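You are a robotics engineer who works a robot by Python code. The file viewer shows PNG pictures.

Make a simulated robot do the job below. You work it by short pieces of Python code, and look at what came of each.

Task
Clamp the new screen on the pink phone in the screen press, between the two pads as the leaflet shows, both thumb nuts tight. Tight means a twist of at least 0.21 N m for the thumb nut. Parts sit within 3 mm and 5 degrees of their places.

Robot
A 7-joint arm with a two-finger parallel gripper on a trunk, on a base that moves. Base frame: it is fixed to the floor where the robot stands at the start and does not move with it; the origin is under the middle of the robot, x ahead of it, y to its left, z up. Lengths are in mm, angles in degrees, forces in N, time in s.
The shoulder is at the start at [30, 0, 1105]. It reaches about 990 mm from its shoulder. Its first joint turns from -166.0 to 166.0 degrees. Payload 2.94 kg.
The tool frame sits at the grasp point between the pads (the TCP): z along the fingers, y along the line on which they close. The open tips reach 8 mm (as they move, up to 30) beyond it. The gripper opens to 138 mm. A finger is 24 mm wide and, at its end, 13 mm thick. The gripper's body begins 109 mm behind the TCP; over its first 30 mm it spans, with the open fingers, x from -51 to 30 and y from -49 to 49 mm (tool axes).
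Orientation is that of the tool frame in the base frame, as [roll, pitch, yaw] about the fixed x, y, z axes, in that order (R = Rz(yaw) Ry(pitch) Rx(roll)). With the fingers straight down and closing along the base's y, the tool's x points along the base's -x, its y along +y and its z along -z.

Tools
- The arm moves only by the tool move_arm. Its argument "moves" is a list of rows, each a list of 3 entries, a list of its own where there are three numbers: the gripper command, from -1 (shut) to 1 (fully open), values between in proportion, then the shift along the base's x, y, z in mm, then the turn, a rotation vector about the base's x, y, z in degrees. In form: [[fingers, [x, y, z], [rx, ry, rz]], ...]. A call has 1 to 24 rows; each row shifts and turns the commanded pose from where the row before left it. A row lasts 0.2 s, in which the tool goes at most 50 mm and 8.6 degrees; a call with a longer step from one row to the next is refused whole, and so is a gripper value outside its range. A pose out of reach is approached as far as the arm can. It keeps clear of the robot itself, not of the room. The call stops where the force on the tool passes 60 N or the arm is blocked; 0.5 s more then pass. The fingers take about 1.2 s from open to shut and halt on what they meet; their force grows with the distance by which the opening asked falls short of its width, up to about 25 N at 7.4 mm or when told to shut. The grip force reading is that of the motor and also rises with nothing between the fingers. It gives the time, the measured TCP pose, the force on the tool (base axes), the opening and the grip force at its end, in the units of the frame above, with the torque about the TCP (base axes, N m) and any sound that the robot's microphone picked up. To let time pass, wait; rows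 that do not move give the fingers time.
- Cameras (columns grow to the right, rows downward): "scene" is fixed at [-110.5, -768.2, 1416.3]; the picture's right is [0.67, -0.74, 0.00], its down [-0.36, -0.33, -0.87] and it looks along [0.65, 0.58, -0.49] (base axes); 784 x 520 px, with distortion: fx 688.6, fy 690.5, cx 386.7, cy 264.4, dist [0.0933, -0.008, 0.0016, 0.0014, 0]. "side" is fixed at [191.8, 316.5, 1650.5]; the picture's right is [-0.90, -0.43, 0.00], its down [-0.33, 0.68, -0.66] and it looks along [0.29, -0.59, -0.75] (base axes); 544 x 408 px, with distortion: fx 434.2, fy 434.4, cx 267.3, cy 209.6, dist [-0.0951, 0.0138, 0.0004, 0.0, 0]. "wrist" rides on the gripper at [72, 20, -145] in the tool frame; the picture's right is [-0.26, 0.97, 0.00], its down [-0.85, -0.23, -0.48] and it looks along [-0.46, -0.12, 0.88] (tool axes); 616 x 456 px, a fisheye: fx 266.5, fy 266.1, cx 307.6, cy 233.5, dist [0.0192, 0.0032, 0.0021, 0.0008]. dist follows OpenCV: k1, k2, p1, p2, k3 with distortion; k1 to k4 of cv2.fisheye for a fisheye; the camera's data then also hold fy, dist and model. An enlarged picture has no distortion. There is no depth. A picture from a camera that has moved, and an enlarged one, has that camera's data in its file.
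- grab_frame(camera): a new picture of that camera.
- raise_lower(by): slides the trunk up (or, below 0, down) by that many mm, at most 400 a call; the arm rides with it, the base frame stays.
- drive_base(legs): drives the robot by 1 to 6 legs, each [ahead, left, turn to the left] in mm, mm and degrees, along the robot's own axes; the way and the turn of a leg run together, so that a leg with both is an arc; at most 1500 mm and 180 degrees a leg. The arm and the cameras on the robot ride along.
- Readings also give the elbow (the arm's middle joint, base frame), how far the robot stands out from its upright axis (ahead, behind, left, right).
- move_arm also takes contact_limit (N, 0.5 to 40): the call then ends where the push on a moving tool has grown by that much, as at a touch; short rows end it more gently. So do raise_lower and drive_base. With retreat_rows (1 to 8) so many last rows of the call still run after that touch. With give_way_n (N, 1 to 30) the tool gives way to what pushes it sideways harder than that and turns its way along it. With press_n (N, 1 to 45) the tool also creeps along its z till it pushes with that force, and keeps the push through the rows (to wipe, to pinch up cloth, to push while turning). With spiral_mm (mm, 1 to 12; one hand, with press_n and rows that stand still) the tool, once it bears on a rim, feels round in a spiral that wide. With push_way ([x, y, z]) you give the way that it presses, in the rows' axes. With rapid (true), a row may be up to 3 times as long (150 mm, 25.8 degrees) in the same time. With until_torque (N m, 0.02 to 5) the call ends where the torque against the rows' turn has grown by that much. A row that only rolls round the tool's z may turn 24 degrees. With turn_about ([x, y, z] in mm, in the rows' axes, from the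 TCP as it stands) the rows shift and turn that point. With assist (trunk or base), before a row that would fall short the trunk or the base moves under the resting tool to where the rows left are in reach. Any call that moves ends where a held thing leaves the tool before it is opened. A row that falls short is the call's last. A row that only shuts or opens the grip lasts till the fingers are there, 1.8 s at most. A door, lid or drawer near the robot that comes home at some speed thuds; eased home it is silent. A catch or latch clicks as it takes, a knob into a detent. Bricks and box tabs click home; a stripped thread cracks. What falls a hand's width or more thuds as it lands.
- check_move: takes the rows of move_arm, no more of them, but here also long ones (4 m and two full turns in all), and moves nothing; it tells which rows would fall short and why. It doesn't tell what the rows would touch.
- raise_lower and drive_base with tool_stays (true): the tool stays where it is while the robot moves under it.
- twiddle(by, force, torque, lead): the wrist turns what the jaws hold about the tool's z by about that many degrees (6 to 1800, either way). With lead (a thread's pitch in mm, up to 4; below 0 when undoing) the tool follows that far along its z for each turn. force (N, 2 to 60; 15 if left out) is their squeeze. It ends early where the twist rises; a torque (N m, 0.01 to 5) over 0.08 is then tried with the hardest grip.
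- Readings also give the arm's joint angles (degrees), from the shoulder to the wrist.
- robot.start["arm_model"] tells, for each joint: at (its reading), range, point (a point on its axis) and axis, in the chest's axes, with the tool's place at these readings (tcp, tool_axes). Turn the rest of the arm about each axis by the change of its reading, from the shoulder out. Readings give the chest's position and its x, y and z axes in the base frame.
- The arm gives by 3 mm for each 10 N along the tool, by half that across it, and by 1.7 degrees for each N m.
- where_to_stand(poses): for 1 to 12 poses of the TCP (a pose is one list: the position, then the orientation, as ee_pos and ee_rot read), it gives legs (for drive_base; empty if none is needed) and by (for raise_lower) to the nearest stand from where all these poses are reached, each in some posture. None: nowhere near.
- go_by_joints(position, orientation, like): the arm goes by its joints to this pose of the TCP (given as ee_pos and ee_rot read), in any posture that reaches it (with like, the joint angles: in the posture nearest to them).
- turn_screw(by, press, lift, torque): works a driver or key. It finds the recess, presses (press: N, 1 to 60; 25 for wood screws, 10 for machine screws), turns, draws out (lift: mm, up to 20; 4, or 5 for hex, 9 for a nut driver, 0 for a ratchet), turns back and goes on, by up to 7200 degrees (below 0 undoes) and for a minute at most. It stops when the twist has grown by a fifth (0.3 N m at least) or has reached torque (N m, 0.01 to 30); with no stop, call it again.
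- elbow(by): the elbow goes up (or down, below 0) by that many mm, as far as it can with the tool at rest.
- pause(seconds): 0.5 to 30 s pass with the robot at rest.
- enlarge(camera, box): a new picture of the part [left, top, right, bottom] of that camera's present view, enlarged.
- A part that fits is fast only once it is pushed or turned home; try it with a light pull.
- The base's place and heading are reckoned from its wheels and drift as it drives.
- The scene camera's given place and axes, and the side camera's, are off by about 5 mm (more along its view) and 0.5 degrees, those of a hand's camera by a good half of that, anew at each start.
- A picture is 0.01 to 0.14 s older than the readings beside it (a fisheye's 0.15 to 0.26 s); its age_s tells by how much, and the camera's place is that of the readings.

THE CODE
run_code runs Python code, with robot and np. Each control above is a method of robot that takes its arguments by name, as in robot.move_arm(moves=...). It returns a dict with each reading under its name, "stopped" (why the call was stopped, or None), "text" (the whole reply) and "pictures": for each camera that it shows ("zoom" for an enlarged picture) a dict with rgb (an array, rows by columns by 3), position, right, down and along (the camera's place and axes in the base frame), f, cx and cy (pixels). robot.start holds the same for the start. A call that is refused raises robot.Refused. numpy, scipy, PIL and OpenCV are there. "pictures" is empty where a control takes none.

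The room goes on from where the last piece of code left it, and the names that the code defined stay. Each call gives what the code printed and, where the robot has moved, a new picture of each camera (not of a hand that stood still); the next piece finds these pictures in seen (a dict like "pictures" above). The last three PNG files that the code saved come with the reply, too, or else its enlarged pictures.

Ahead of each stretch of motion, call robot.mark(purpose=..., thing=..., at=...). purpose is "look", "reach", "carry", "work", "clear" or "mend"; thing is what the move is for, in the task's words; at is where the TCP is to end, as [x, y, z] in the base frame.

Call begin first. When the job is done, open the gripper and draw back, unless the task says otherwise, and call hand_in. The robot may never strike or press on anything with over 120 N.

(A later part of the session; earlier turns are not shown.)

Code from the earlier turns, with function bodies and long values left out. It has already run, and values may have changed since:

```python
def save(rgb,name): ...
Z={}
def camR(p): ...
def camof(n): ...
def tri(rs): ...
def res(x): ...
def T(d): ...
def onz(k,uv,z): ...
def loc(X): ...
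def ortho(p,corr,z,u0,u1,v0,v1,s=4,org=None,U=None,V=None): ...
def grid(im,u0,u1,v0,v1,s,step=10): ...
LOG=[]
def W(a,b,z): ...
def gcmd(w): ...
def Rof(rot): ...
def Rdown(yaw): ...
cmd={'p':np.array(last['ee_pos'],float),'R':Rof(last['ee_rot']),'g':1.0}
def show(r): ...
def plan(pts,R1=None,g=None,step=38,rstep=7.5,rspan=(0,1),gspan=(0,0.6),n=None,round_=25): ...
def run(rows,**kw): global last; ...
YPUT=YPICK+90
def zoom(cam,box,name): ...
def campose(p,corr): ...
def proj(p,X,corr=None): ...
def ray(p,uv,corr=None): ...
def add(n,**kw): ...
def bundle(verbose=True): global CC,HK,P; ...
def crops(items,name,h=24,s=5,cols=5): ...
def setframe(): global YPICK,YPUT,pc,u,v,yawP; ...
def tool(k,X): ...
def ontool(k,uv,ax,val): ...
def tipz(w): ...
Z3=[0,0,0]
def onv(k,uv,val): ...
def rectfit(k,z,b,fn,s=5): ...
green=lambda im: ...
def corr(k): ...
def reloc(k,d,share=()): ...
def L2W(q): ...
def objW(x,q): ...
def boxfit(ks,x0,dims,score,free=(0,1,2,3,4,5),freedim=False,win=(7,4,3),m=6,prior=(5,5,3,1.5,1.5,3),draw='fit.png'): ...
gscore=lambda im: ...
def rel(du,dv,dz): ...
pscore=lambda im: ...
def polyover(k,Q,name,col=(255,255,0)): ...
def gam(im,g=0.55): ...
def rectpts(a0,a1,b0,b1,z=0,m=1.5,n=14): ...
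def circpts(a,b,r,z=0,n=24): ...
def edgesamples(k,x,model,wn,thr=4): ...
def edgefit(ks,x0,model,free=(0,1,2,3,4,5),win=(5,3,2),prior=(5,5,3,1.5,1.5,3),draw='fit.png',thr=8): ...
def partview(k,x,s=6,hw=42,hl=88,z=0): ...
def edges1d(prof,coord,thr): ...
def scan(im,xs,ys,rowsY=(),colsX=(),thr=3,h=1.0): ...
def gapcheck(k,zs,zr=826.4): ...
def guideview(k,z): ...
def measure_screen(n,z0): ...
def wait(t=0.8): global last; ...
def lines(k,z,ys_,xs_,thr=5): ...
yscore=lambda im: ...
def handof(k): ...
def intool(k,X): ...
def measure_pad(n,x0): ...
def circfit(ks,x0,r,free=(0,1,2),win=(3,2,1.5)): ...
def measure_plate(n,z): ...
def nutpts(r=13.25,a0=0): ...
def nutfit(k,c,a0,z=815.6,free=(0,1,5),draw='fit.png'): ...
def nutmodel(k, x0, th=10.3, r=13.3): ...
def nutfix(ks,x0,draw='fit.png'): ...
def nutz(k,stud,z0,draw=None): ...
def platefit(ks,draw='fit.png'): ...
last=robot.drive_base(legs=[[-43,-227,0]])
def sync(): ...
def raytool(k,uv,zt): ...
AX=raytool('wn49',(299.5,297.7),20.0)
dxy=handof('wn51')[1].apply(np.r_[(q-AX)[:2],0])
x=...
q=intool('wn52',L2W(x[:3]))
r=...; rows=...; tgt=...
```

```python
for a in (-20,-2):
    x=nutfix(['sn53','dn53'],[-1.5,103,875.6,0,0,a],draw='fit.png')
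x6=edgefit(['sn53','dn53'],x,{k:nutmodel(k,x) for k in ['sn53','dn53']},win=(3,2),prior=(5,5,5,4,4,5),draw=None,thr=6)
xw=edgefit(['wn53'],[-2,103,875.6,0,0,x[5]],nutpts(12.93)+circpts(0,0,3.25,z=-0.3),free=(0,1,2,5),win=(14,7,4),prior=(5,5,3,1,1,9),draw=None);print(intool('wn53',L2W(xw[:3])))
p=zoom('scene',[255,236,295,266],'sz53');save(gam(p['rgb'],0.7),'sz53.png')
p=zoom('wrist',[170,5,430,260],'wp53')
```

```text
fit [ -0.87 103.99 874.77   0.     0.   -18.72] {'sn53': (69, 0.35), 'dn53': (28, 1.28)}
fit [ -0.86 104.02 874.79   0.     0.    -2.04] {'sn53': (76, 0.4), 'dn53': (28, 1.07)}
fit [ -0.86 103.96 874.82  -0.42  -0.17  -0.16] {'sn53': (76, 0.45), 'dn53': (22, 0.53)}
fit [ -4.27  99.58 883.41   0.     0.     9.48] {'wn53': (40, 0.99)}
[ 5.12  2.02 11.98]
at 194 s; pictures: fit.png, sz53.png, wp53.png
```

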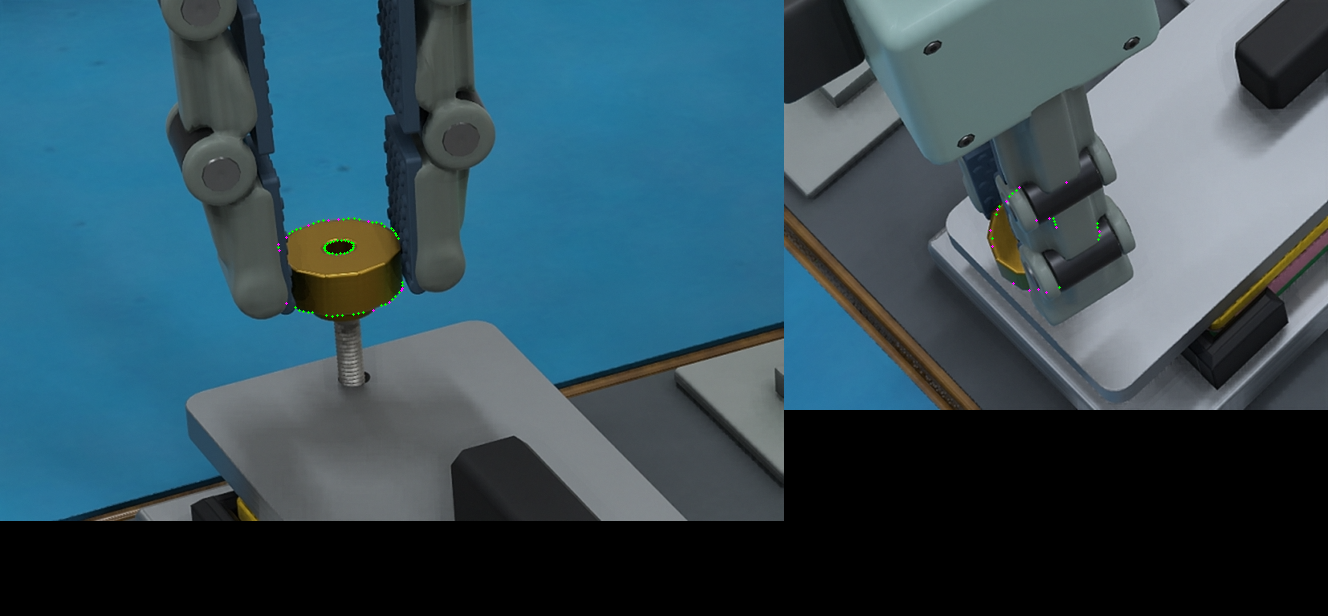

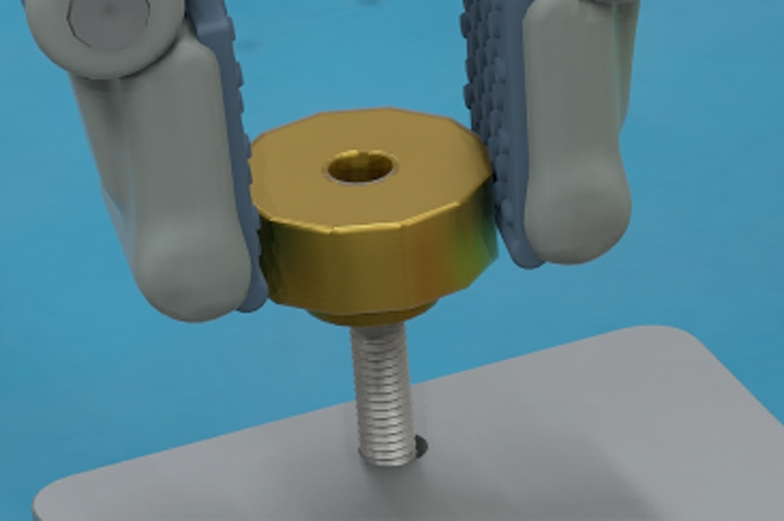

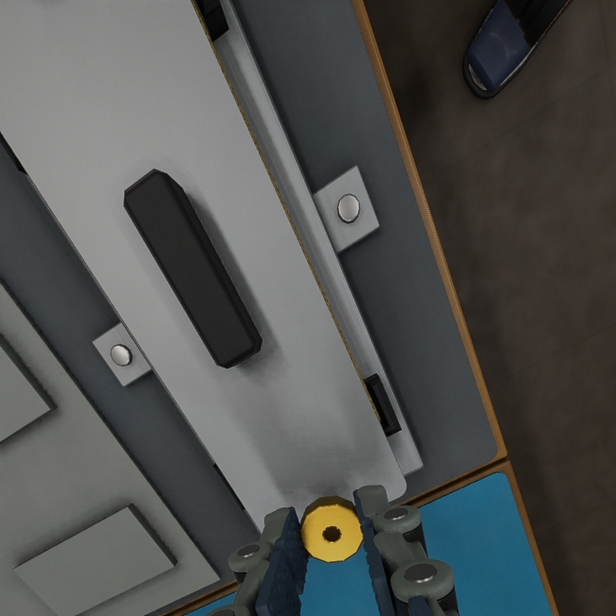

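```python
rows=[[-1,rel(0.35,0,-1.2).tolist(),Z3]]+[[-1,[0,0,-1.2],Z3]]*3+[[-1,[0,0,-2.0],Z3]]*4+[[-1,[0,0,-1.2],Z3]]*6
robot.mark(purpose='carry',thing='second thumb nut',at=W(0,103,879).tolist())
r=run(rows,contact_limit=3)
p=zoom('scene',[235,212,325,282],'sn54')
p=zoom('side',[145,297,215,352],'dn54')
x=nutfix(['sn54','dn54'],[-0.2,104,874.8+last['ee_pos'][2]-895.4,0,0,-2],draw=None)
p=zoom('wrist',[240,150,380,290],'wn54')
```

```text
{'stopped': "stopped in row 6: the force on the tool changed by as much as was asked; the commanded pose now lies on the row's line, as far along as the tool got", 'time_s': 195.2, 'ee_pos': [511.3, 49.8, 893.4], 'ee_rot': [179.9, 0.2, -118.6], 'wrist_force': [-0.3, -0.1, 0.4], 'wrist_torque': [0.01, 0.03, -0.01], 'grip_width': 26.1, 'grip_force': 24.8, 'joint angles': [-18.1, 46.3, 14.8, 78.7, -12.7, 56.4, -25.9]} loc [ -0.48 103.24 893.4 ]
  > stopped in row 6: the force on the tool changed by as much as was asked; the commanded pose now lies on the row's line, as far along as the tool got
cmd [511.3  49.8 893.4] err [0. 0. 0.]
fit [  0.9  105.18 872.58   0.     0.    -0.5 ] {'sn54': (76, 0.47), 'dn54': (33, 0.79)}
at 195 s; pictures: scene, wrist, side, sn54.png, dn54.png, wn54.png
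```

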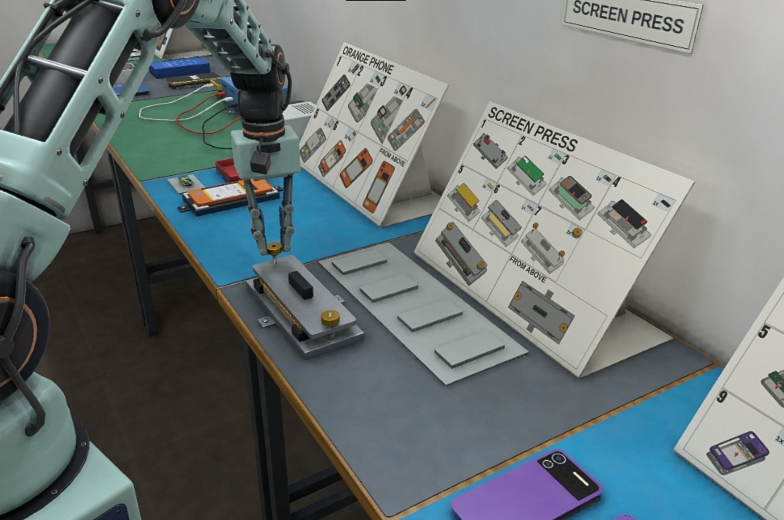

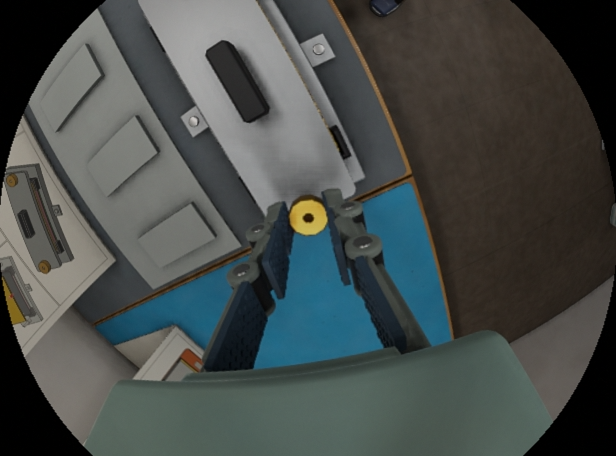

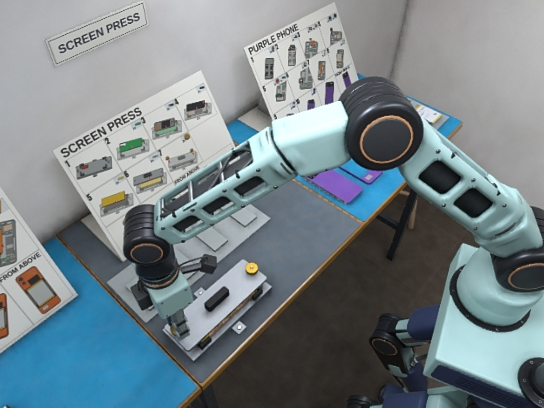

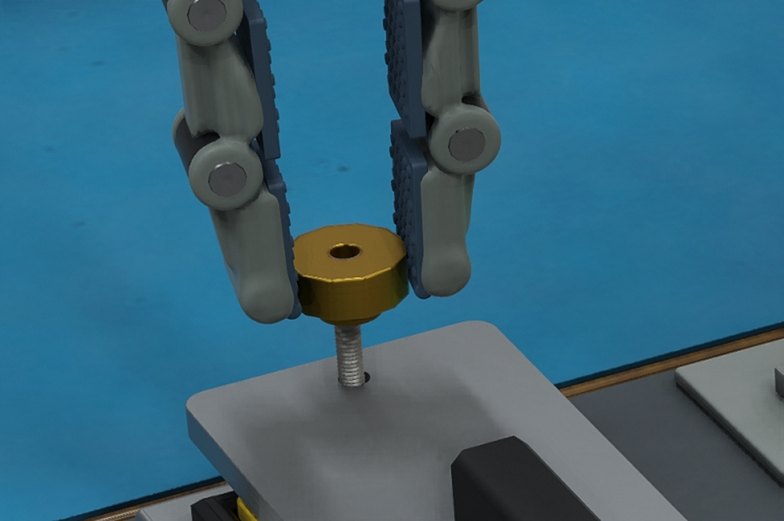

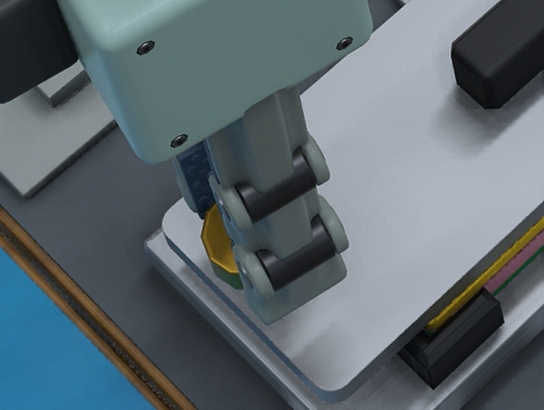

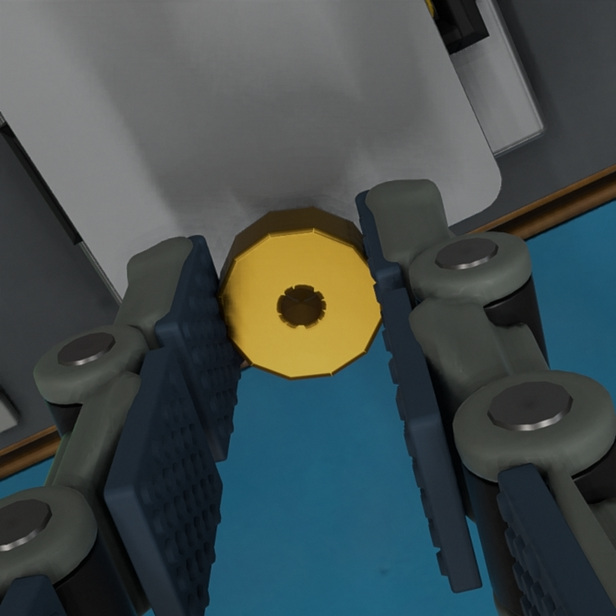

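```python
rows=[[-1,rel(-0.6,-0.7,0).tolist(),Z3]]+[[-1,[0,0,-0.8],Z3]]*3+[[-1,[0,0,-1.8],Z3]]*5+[[-1,[0,0,-1.0],Z3]]*6
r=run(rows,contact_limit=3.5)
p=zoom('scene',[235,212,325,282],'sn55')
p=zoom('side',[145,297,215,352],'dn55')
x=nutfix(['sn55','dn55'],[-0.2,104,872.6+last['ee_pos'][2]-893.4,0,0,-2],draw=None)
p=zoom('wrist',[240,150,380,290],'wn55')
```

```text
{'stopped': "stopped in row 12: the force on the tool changed by as much as was asked; the commanded pose now lies on the row's line, as far along as the tool got", 'time_s': 198.0, 'ee_pos': [511.4, 48.9, 880.2], 'ee_rot': [179.8, -0.2, -118.7], 'wrist_force': [-1.9, -0.6, -2.2], 'wrist_torque': [0.0, 0.04, 0.03], 'grip_width': 26.1, 'grip_force': 25.1, 'joint angles': [-18.4, 47.5, 14.5, 78.9, -12.9, 55.3, -25.7]} loc [ -0.12 102.41 880.2 ]
  > stopped in row 12: the force on the tool changed by as much as was asked; the commanded pose now lies on the row's line, as far along as the tool got
cmd [511.4  48.9 880.2] err [0. 0. 0.]
fit [ -0.49 103.96 858.57   0.     0.     2.7 ] {'sn55': (79, 0.55), 'dn55': (31, 1.19)}
at 198 s; pictures: scene, wrist, side, sn55.png, dn55.png, wn55.png
```

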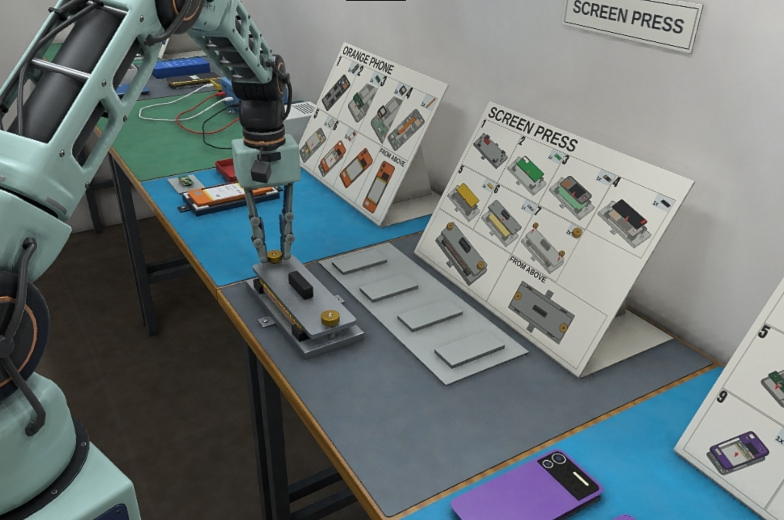

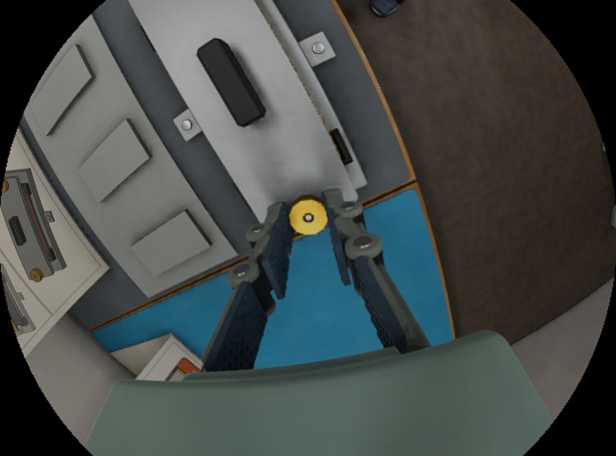

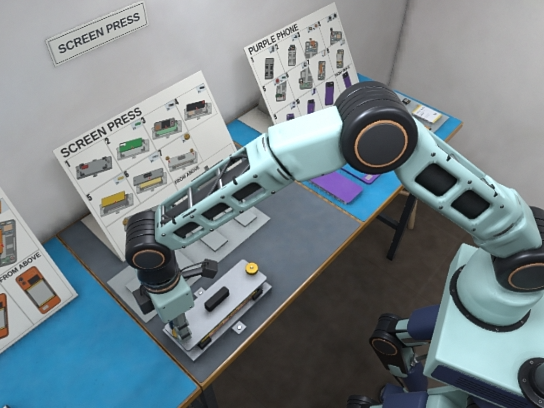

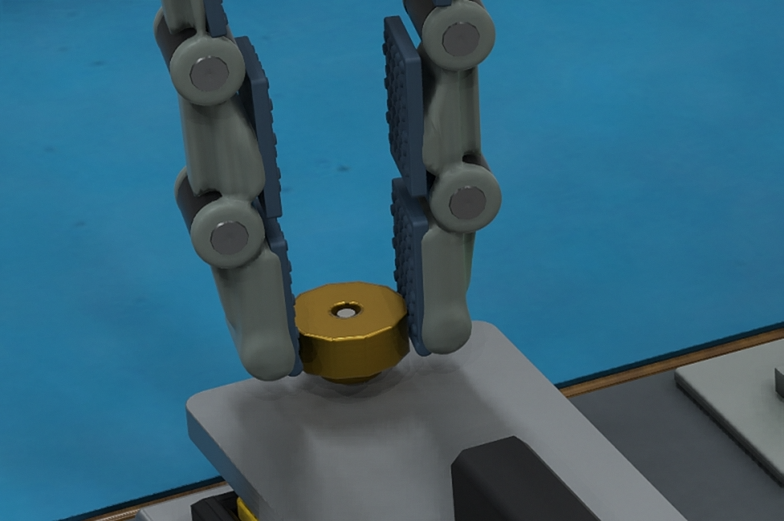

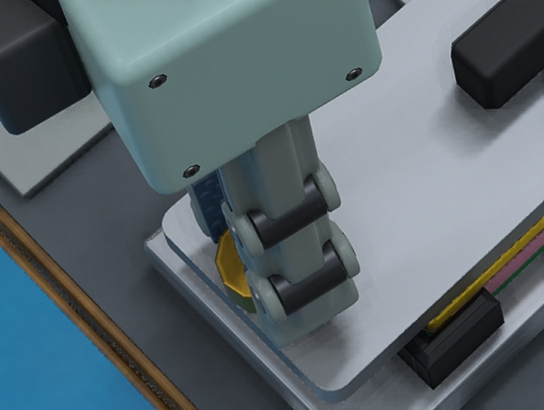

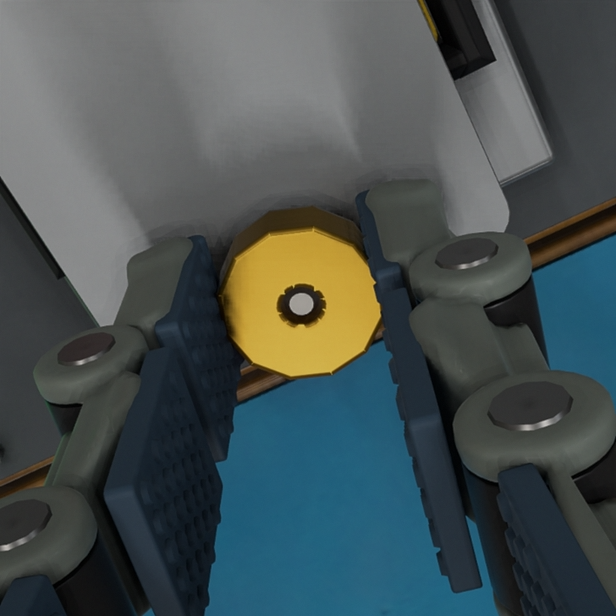

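```python
robot.mark(purpose='work',thing='second thumb nut',at=W(0,104,876).tolist())
last=robot.twiddle(by=1800,force=15,torque=0.29,lead=1.0);LOG.append(last);print(last['text'])
p=zoom('scene',[235,212,325,282],'sn56')
p=zoom('side',[145,297,215,352],'dn56')
p=zoom('wrist',[240,150,380,290],'wn56')
```

```text
time_s: 264.2
ee_pos: [512.1, 51.2, 877.3]
ee_rot: [-179.9, 0.0, 21.2]
wrist_force: [0.2, 0.7, -0.3]
mean force: [0.09, 0.19, 0.2]
wrist_torque: [0.0, 0.01, -0.02]
grip_width: 39.2
grip_force: 0.0
joint angles: [-47.6, 51.7, -33.3, 78.7, 30.5, 58.5, 167.2]
elbow: [204.2, -13.0, 1308.9]
trunk travel left (down, up): [-326.0, 128.0]
robot x, y, heading: [-42.6, -220.3, 0.0]
stands out: [651.0, 283.0, 328.0, 283.0]
chest position: [-42.5, -220.0, 1105.7]
chest axes: [[1.0, -0.0012, 0.0], [0.0012, 1.0, 0.0], [0.0, 0.0, 1.0]]
fingers rolled: 1300.0
strokes: 8
at 264 s; pictures: scene, wrist, side, sn56.png, dn56.png, wn56.png
```

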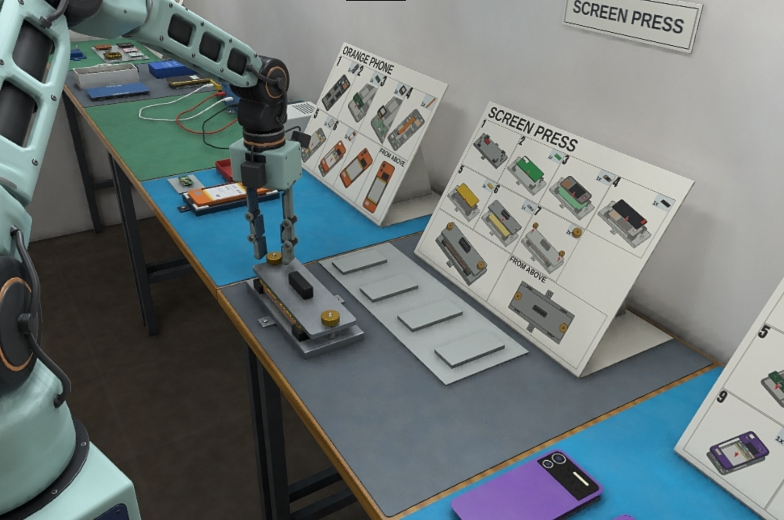

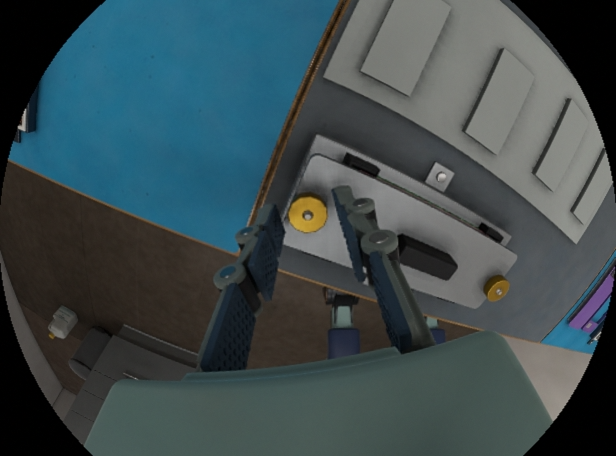

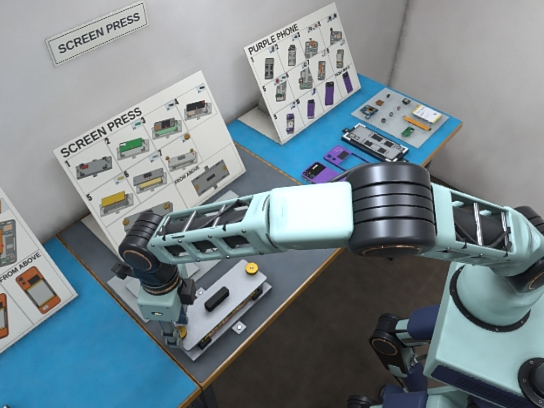

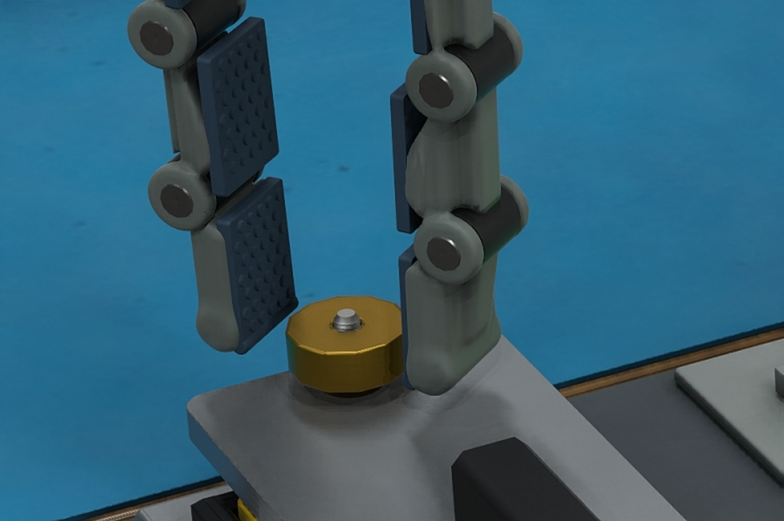

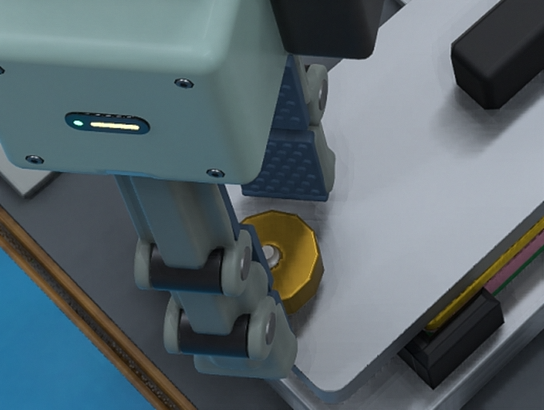

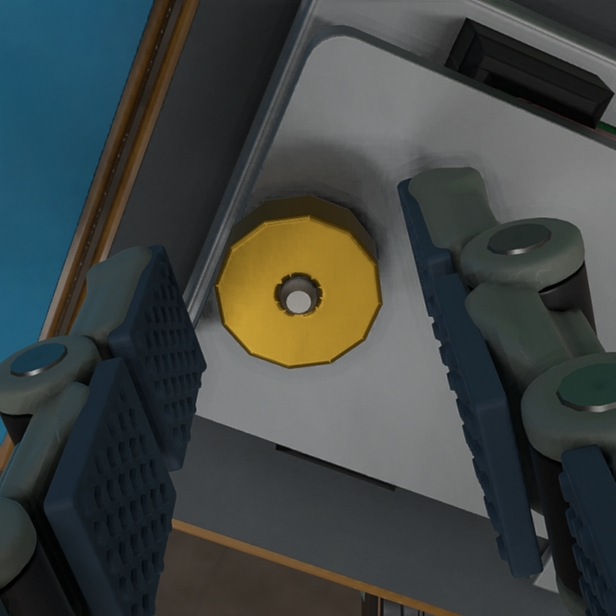

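```python
for a in (-10,5): nutfix(['sn56','dn56'],[-0.3,104,855,0,0,a],draw=None)
sync()
r=run([[cmd['g'],[0,0,-1.8],Z3]])
last=robot.twiddle(by=720,force=15,torque=0.29,lead=1.0);LOG.append(last);print(last['text'])
p=zoom('scene',[235,212,325,282],'sn57')
p=zoom('side',[145,297,215,352],'dn57')
p=zoom('wrist',[240,150,380,290],'wn57')
```

```text
fit [  0.14 103.75 854.97   0.     0.     1.25] {'sn56': (64, 1.11), 'dn56': (64, 0.51)}
fit [  0.14 103.79 854.95   0.     0.     1.39] {'sn56': (65, 1.11), 'dn56': (63, 0.41)}
{'stopped': None, 'time_s': 264.8, 'ee_pos': [511.8, 51.4, 875.5], 'ee_rot': [-179.9, 0.0, 21.2], 'wrist_force': [0.8, 0.5, 0.3], 'wrist_torque': [-0.02, -0.02, 0.05], 'grip_width': 39.2, 'grip_force': 0.1, 'joint angles': [-47.6, 51.8, -33.2, 78.7, 30.5, 58.4, 167.1]} loc [ -0.47 104.92 875.5 ]
cmd [512.1  51.2 875.5] err [-0.3  0.2  0. ]
time_s: 313.4
ee_pos: [510.5, 51.2, 873.8]
ee_rot: [-179.7, 0.1, -165.8]
wrist_force: [-0.1, -0.5, 0.0]
mean force: [0.04, -0.14, -0.32]
wrist_torque: [0.01, -0.01, -0.04]
grip_width: 39.3
grip_force: 0.0
joint angles: [-24.7, 47.3, 4.9, 78.8, -4.9, 54.0, 16.5]
elbow: [247.4, -97.1, 1324.0]
trunk travel left (down, up): [-326.0, 128.0]
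robot x, y, heading: [-42.6, -220.3, 0.0]
stands out: [606.0, 283.0, 328.0, 283.0]
chest position: [-42.5, -220.0, 1105.7]
chest axes: [[1.0, -0.0012, 0.0], [0.0012, 1.0, 0.0], [0.0, 0.0, 1.0]]
fingers rolled: 364.0
strokes: 7
stopped: the twist at the wrist rose to the torque asked for
at 313 s; pictures: scene, wrist, side, sn57.png, dn57.png, wn57.png
```

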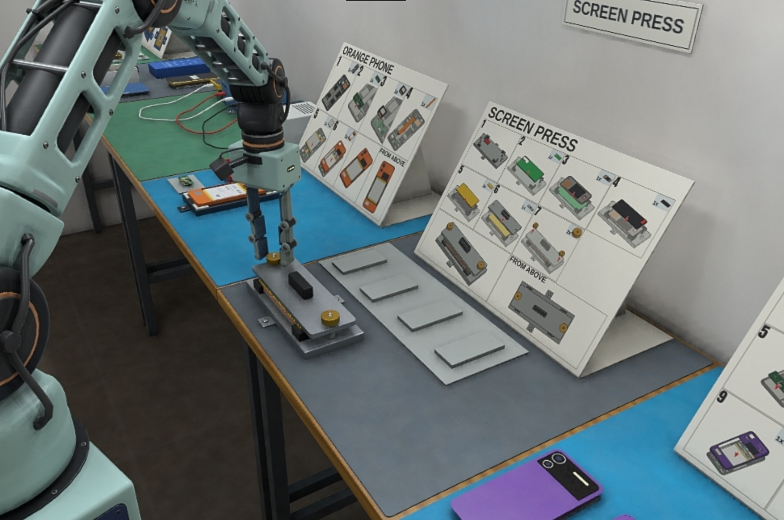

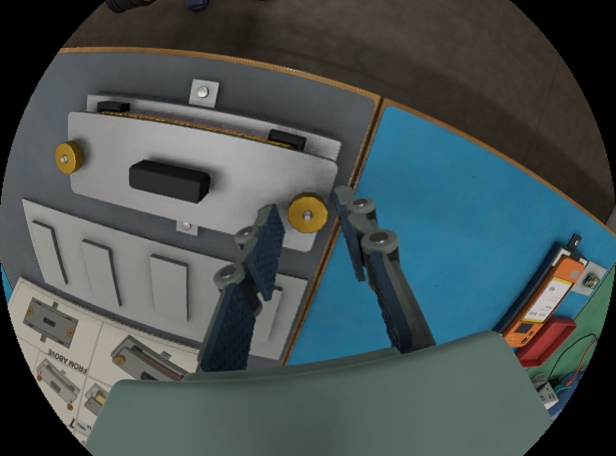

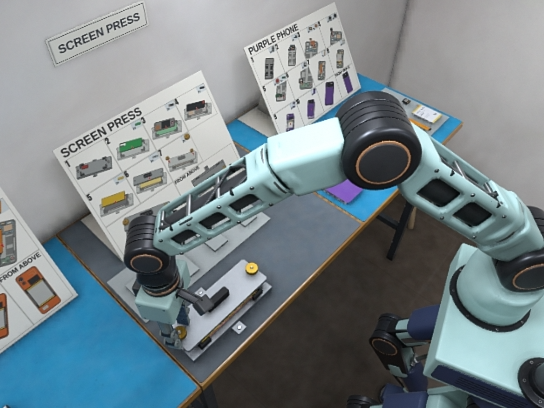

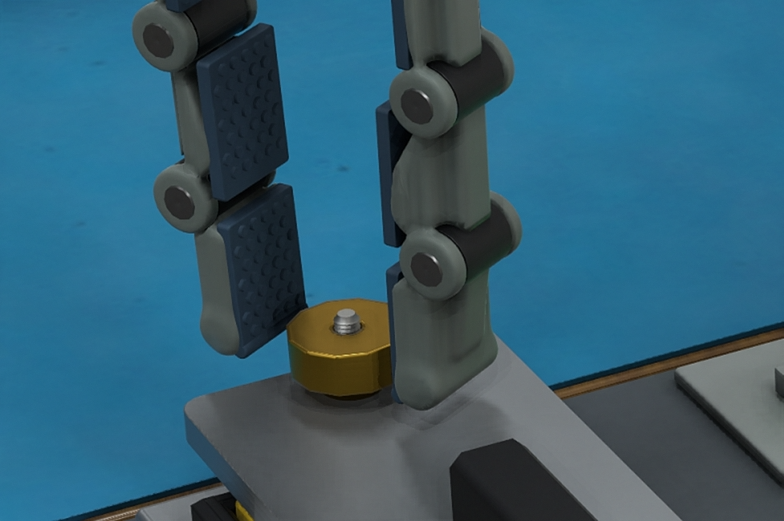

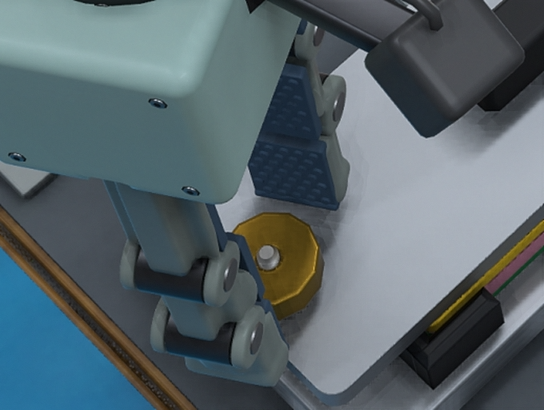

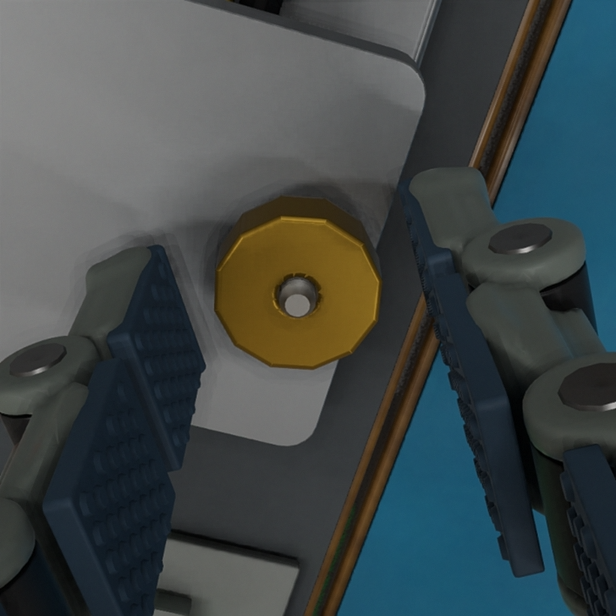

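```python
sync();print('grip cmd',cmd['g'],(cmd['g']+1)*69)
c=loc(cmd['p'])
tgt=W(0.0,-103.8,893)
rows=plan([W(c[0],c[1],912),W(0,-103.8,912),tgt],Rdown(-156.5),gcmd(42),step=34,rspan=(0.25,0.8),round_=20)+[[gcmd(42),Z3,Z3]]*2
print(len(rows),robot.check_move(moves=rows)['text'])
robot.mark(purpose='reach',thing='thumb nut',at=tgt.tolist())
r=run(rows)
p=zoom('wrist',[240,130,380,270],'wn58')
p=zoom('scene',[235,212,325,282],'sn58')
x=edgefit(['wn58'],[0,-103.8,854.5,0,0,10.5],nutpts(13.2),free=(0,1,5),win=(14,7,4),prior=(5,5,3,1,1,5),draw='fit.png');print(intool('wn58',L2W(x[:3])))
```

```text
grip cmd -0.4304347826086957 39.3
12 every row is in reach
{'stopped': None, 'time_s': 315.8, 'ee_pos': [452.6, -147.1, 894.1], 'ee_rot': [179.8, 0.1, -156.7], 'wrist_force': [-0.3, -0.4, 0.0], 'wrist_torque': [-0.03, 0.03, 0.02], 'grip_width': 41.3, 'grip_force': 0.1, 'joint angles': [-3.9, 29.9, 6.3, 107.7, -4.3, 42.6, -10.7]} loc [   0.99 -102.22  894.1 ]
  > mean force: [0.3, -0.2, -0.32]
cmd [ 451.19 -148.33  893.  ] err [1.41 1.23 1.1 ]
fit [  -1.33 -104.13  854.5     0.      0.     10.99] {'wn58': (58, 0.4)}
[ 0.55 -0.39 39.56]
at 316 s; pictures: scene, wrist, side, wn58.png, sn58.png, fit.png
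```

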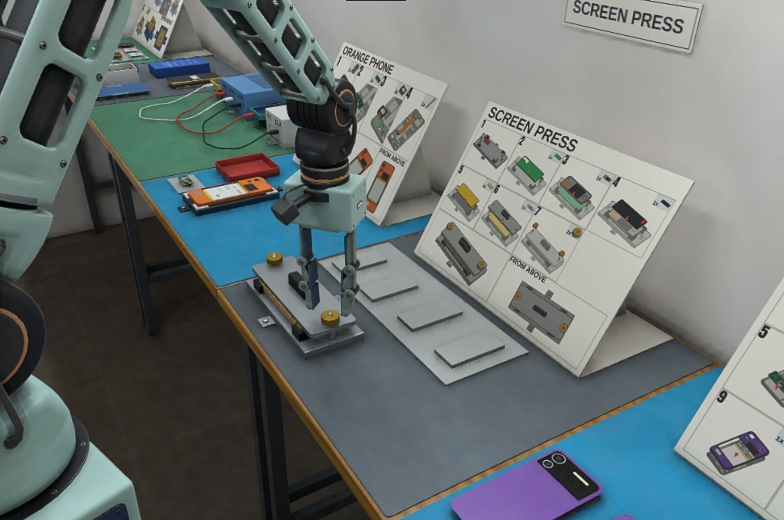

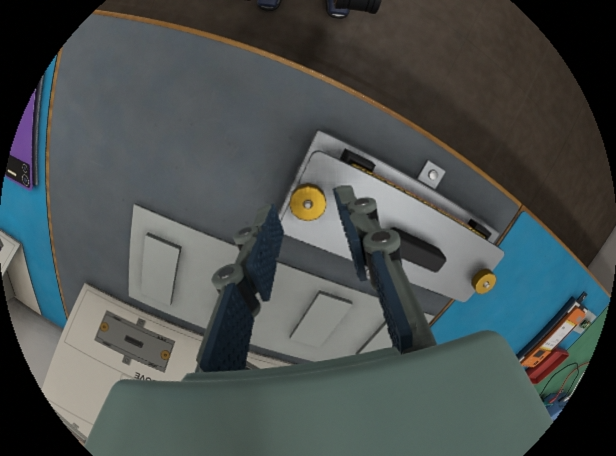

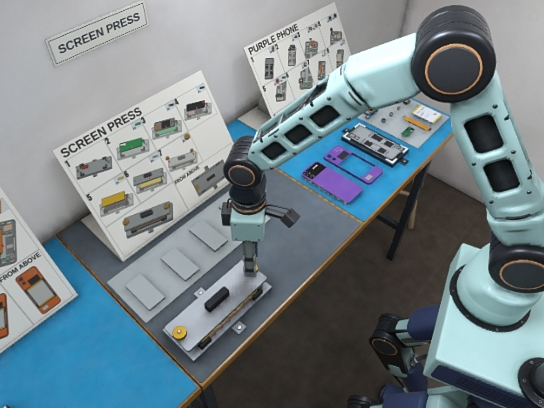

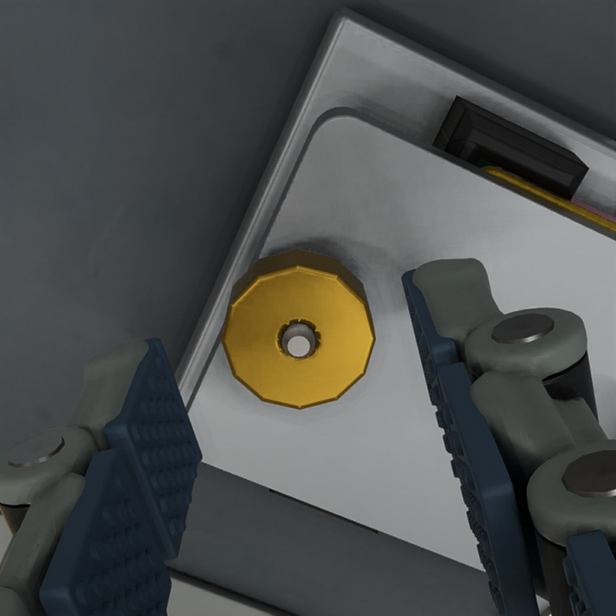

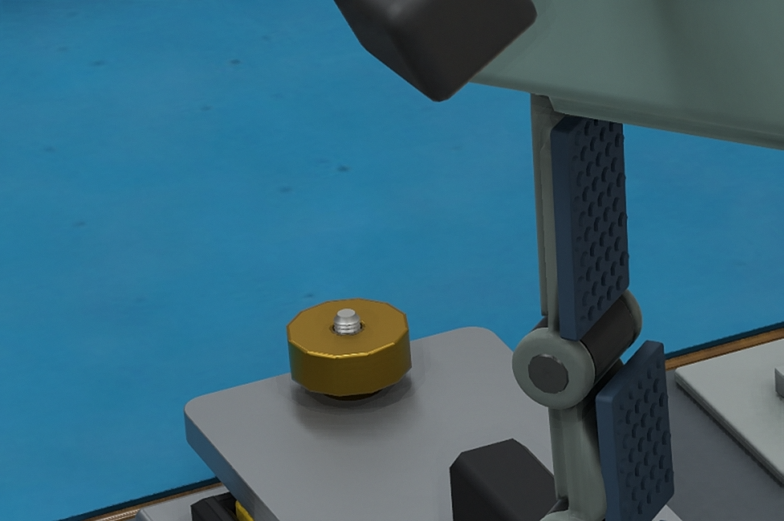

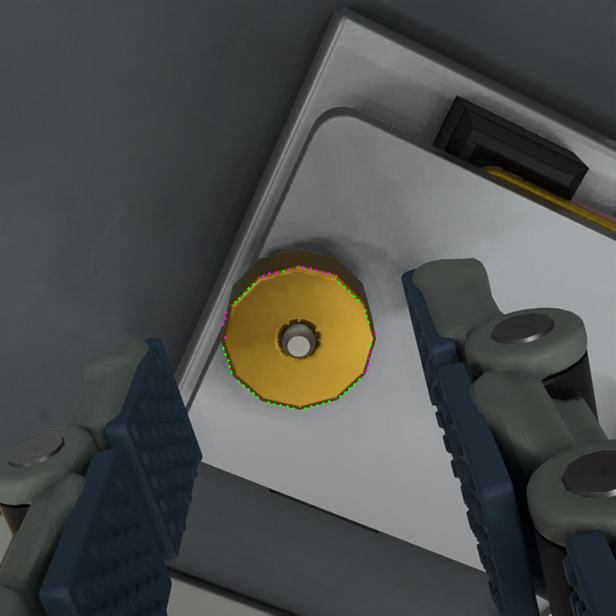

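```python
tgt=cmd['p']+[0,0,-19.0]
r=run(plan([tgt],None,gcmd(36),step=9)+[[gcmd(36),Z3,Z3]])
p=zoom('wrist',[240,150,380,290],'wn59')
x=edgefit(['wn59'],[-1,-103.8,854.5,0,0,10.5],nutpts(13.2),free=(0,1,5),win=(14,7,4),prior=(5,5,3,1,1,5),draw=None);q=intool('wn59',L2W(x[:3]));print(q)
if np.linalg.norm(q[:2])<2 and 18<q[2]<23:
    robot.mark(purpose='work',thing='thumb nut',at=tgt.tolist())
    last=robot.twiddle(by=540,force=15,torque=0.29,lead=1.0);LOG.append(last);print(last['text'])
    p=zoom('scene',[290,270,380,340],'sn60')
    p=zoom('wrist',[240,150,380,290],'wn60')
```

```text
{'stopped': None, 'time_s': 316.9, 'ee_pos': [451.6, -147.0, 874.6], 'ee_rot': [179.8, 0.0, -156.7], 'wrist_force': [-0.3, 0.0, -0.2], 'wrist_torque': [-0.02, 0.01, -0.01], 'grip_width': 35.9, 'grip_force': 0.0, 'joint angles': [-4.2, 32.2, 6.0, 108.1, -4.7, 40.1, -10.4]} loc [  -0.   -102.41  874.6 ]
cmd [ 451.19 -148.33  874.  ] err [0.41 1.33 0.6 ]
fit [  -0.18 -103.79  854.5     0.      0.     11.27] {'wn59': (59, 0.73)}
[ 1.26 -0.1  19.43]
time_s: 339.9
ee_pos: [451.3, -147.9, 873.4]
ee_rot: [-179.9, -0.1, 154.3]
wrist_force: [0.0, -1.0, -0.6]
mean force: [0.2, -0.21, -0.02]
wrist_torque: [0.03, 0.02, -0.03]
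grip_width: 42.6
grip_force: 0.1
joint angles: [-13.9, 32.2, -5.9, 108.2, 4.9, 40.0, 30.7]
elbow: [202.1, -172.4, 1392.8]
trunk travel left (down, up): [-326.0, 128.0]
robot x, y, heading: [-42.6, -220.3, 0.0]
stands out: [547.0, 283.0, 283.0, 283.0]
chest position: [-42.5, -220.0, 1105.7]
chest axes: [[1.0, -0.0012, 0.0], [0.0012, 1.0, 0.0], [0.0, 0.0, 1.0]]
fingers rolled: 224.0
strokes: 4
stopped: the twist at the wrist rose to the torque asked for
at 340 s; pictures: scene, wrist, side, wn59.png, sn60.png, wn60.png
```

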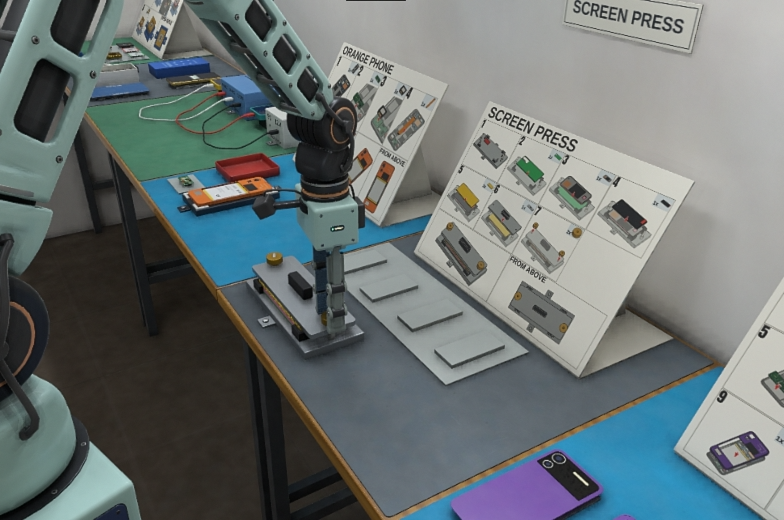

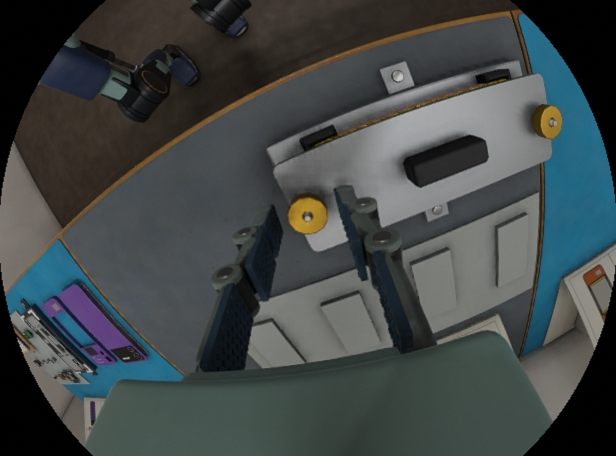

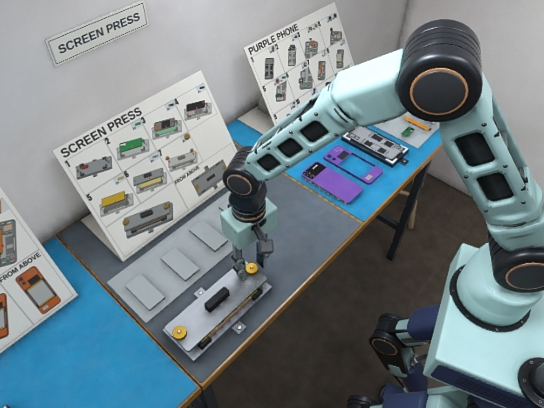

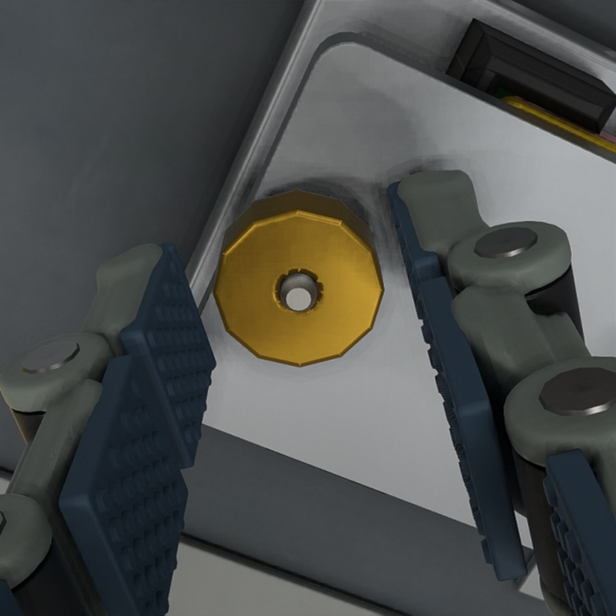

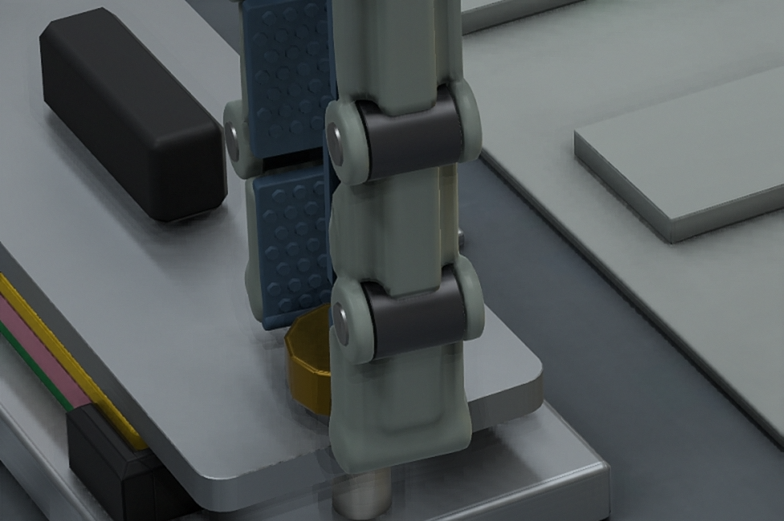

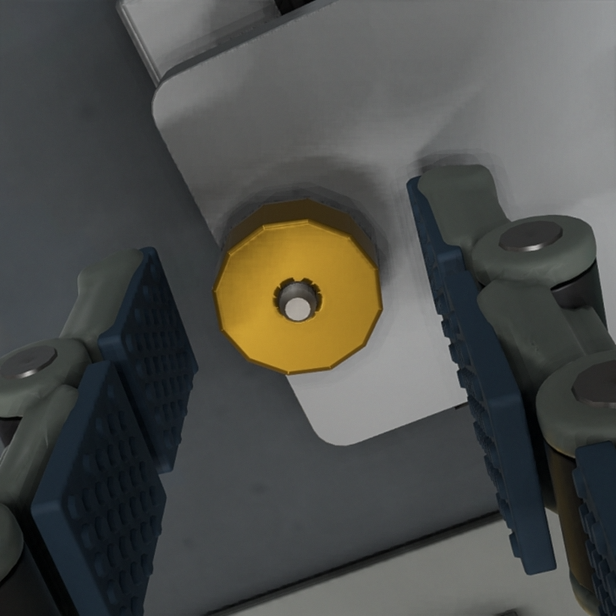

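```python
sync();print((cmd['g']+1)*69)
c=loc(cmd['p'])
tgt=W(-45,-150,1030)
rows=plan([W(c[0],c[1],950),tgt],None,1.0,step=36,gspan=(0.4,1.0),round_=40)
print(len(rows),robot.check_move(moves=rows)['text'])
robot.mark(purpose='clear',thing='screen press',at=tgt.tolist())
r=run(rows)
p=zoom('scene',[235,240,385,365],'sp61');p=zoom('side',[150,240,290,360],'dp61')
platefit(['sp61','dp61'],draw=None)
p=zoom('scene',[250,270,345,345],'sz61');save(gam(p['rgb'],0.7),'sz61.png')
```

```text
42.6
8 every row is in reach
{'stopped': None, 'time_s': 341.9, 'ee_pos': [393.6, -178.2, 1028.4], 'ee_rot': [179.8, 0.1, 154.4], 'wrist_force': [0.7, 0.3, 0.4], 'wrist_torque': [0.0, -0.01, 0.0], 'grip_width': 137.9, 'grip_force': 0.0, 'joint angles': [-13.5, 9.2, -8.2, 112.4, 1.6, 58.3, 30.1]} loc [ -46.34 -149.21 1028.4 ]
cmd [ 394.65 -179.34 1030.  ] err [-1.05  1.14 -1.6 ]
fit [  0.12   1.   839.08   0.08   0.14   0.1 ] {'sp61': (136, 0.18), 'dp61': (133, 0.76)}
at 342 s; pictures: scene, wrist, side, sp61.png, dp61.png, sz61.png
```

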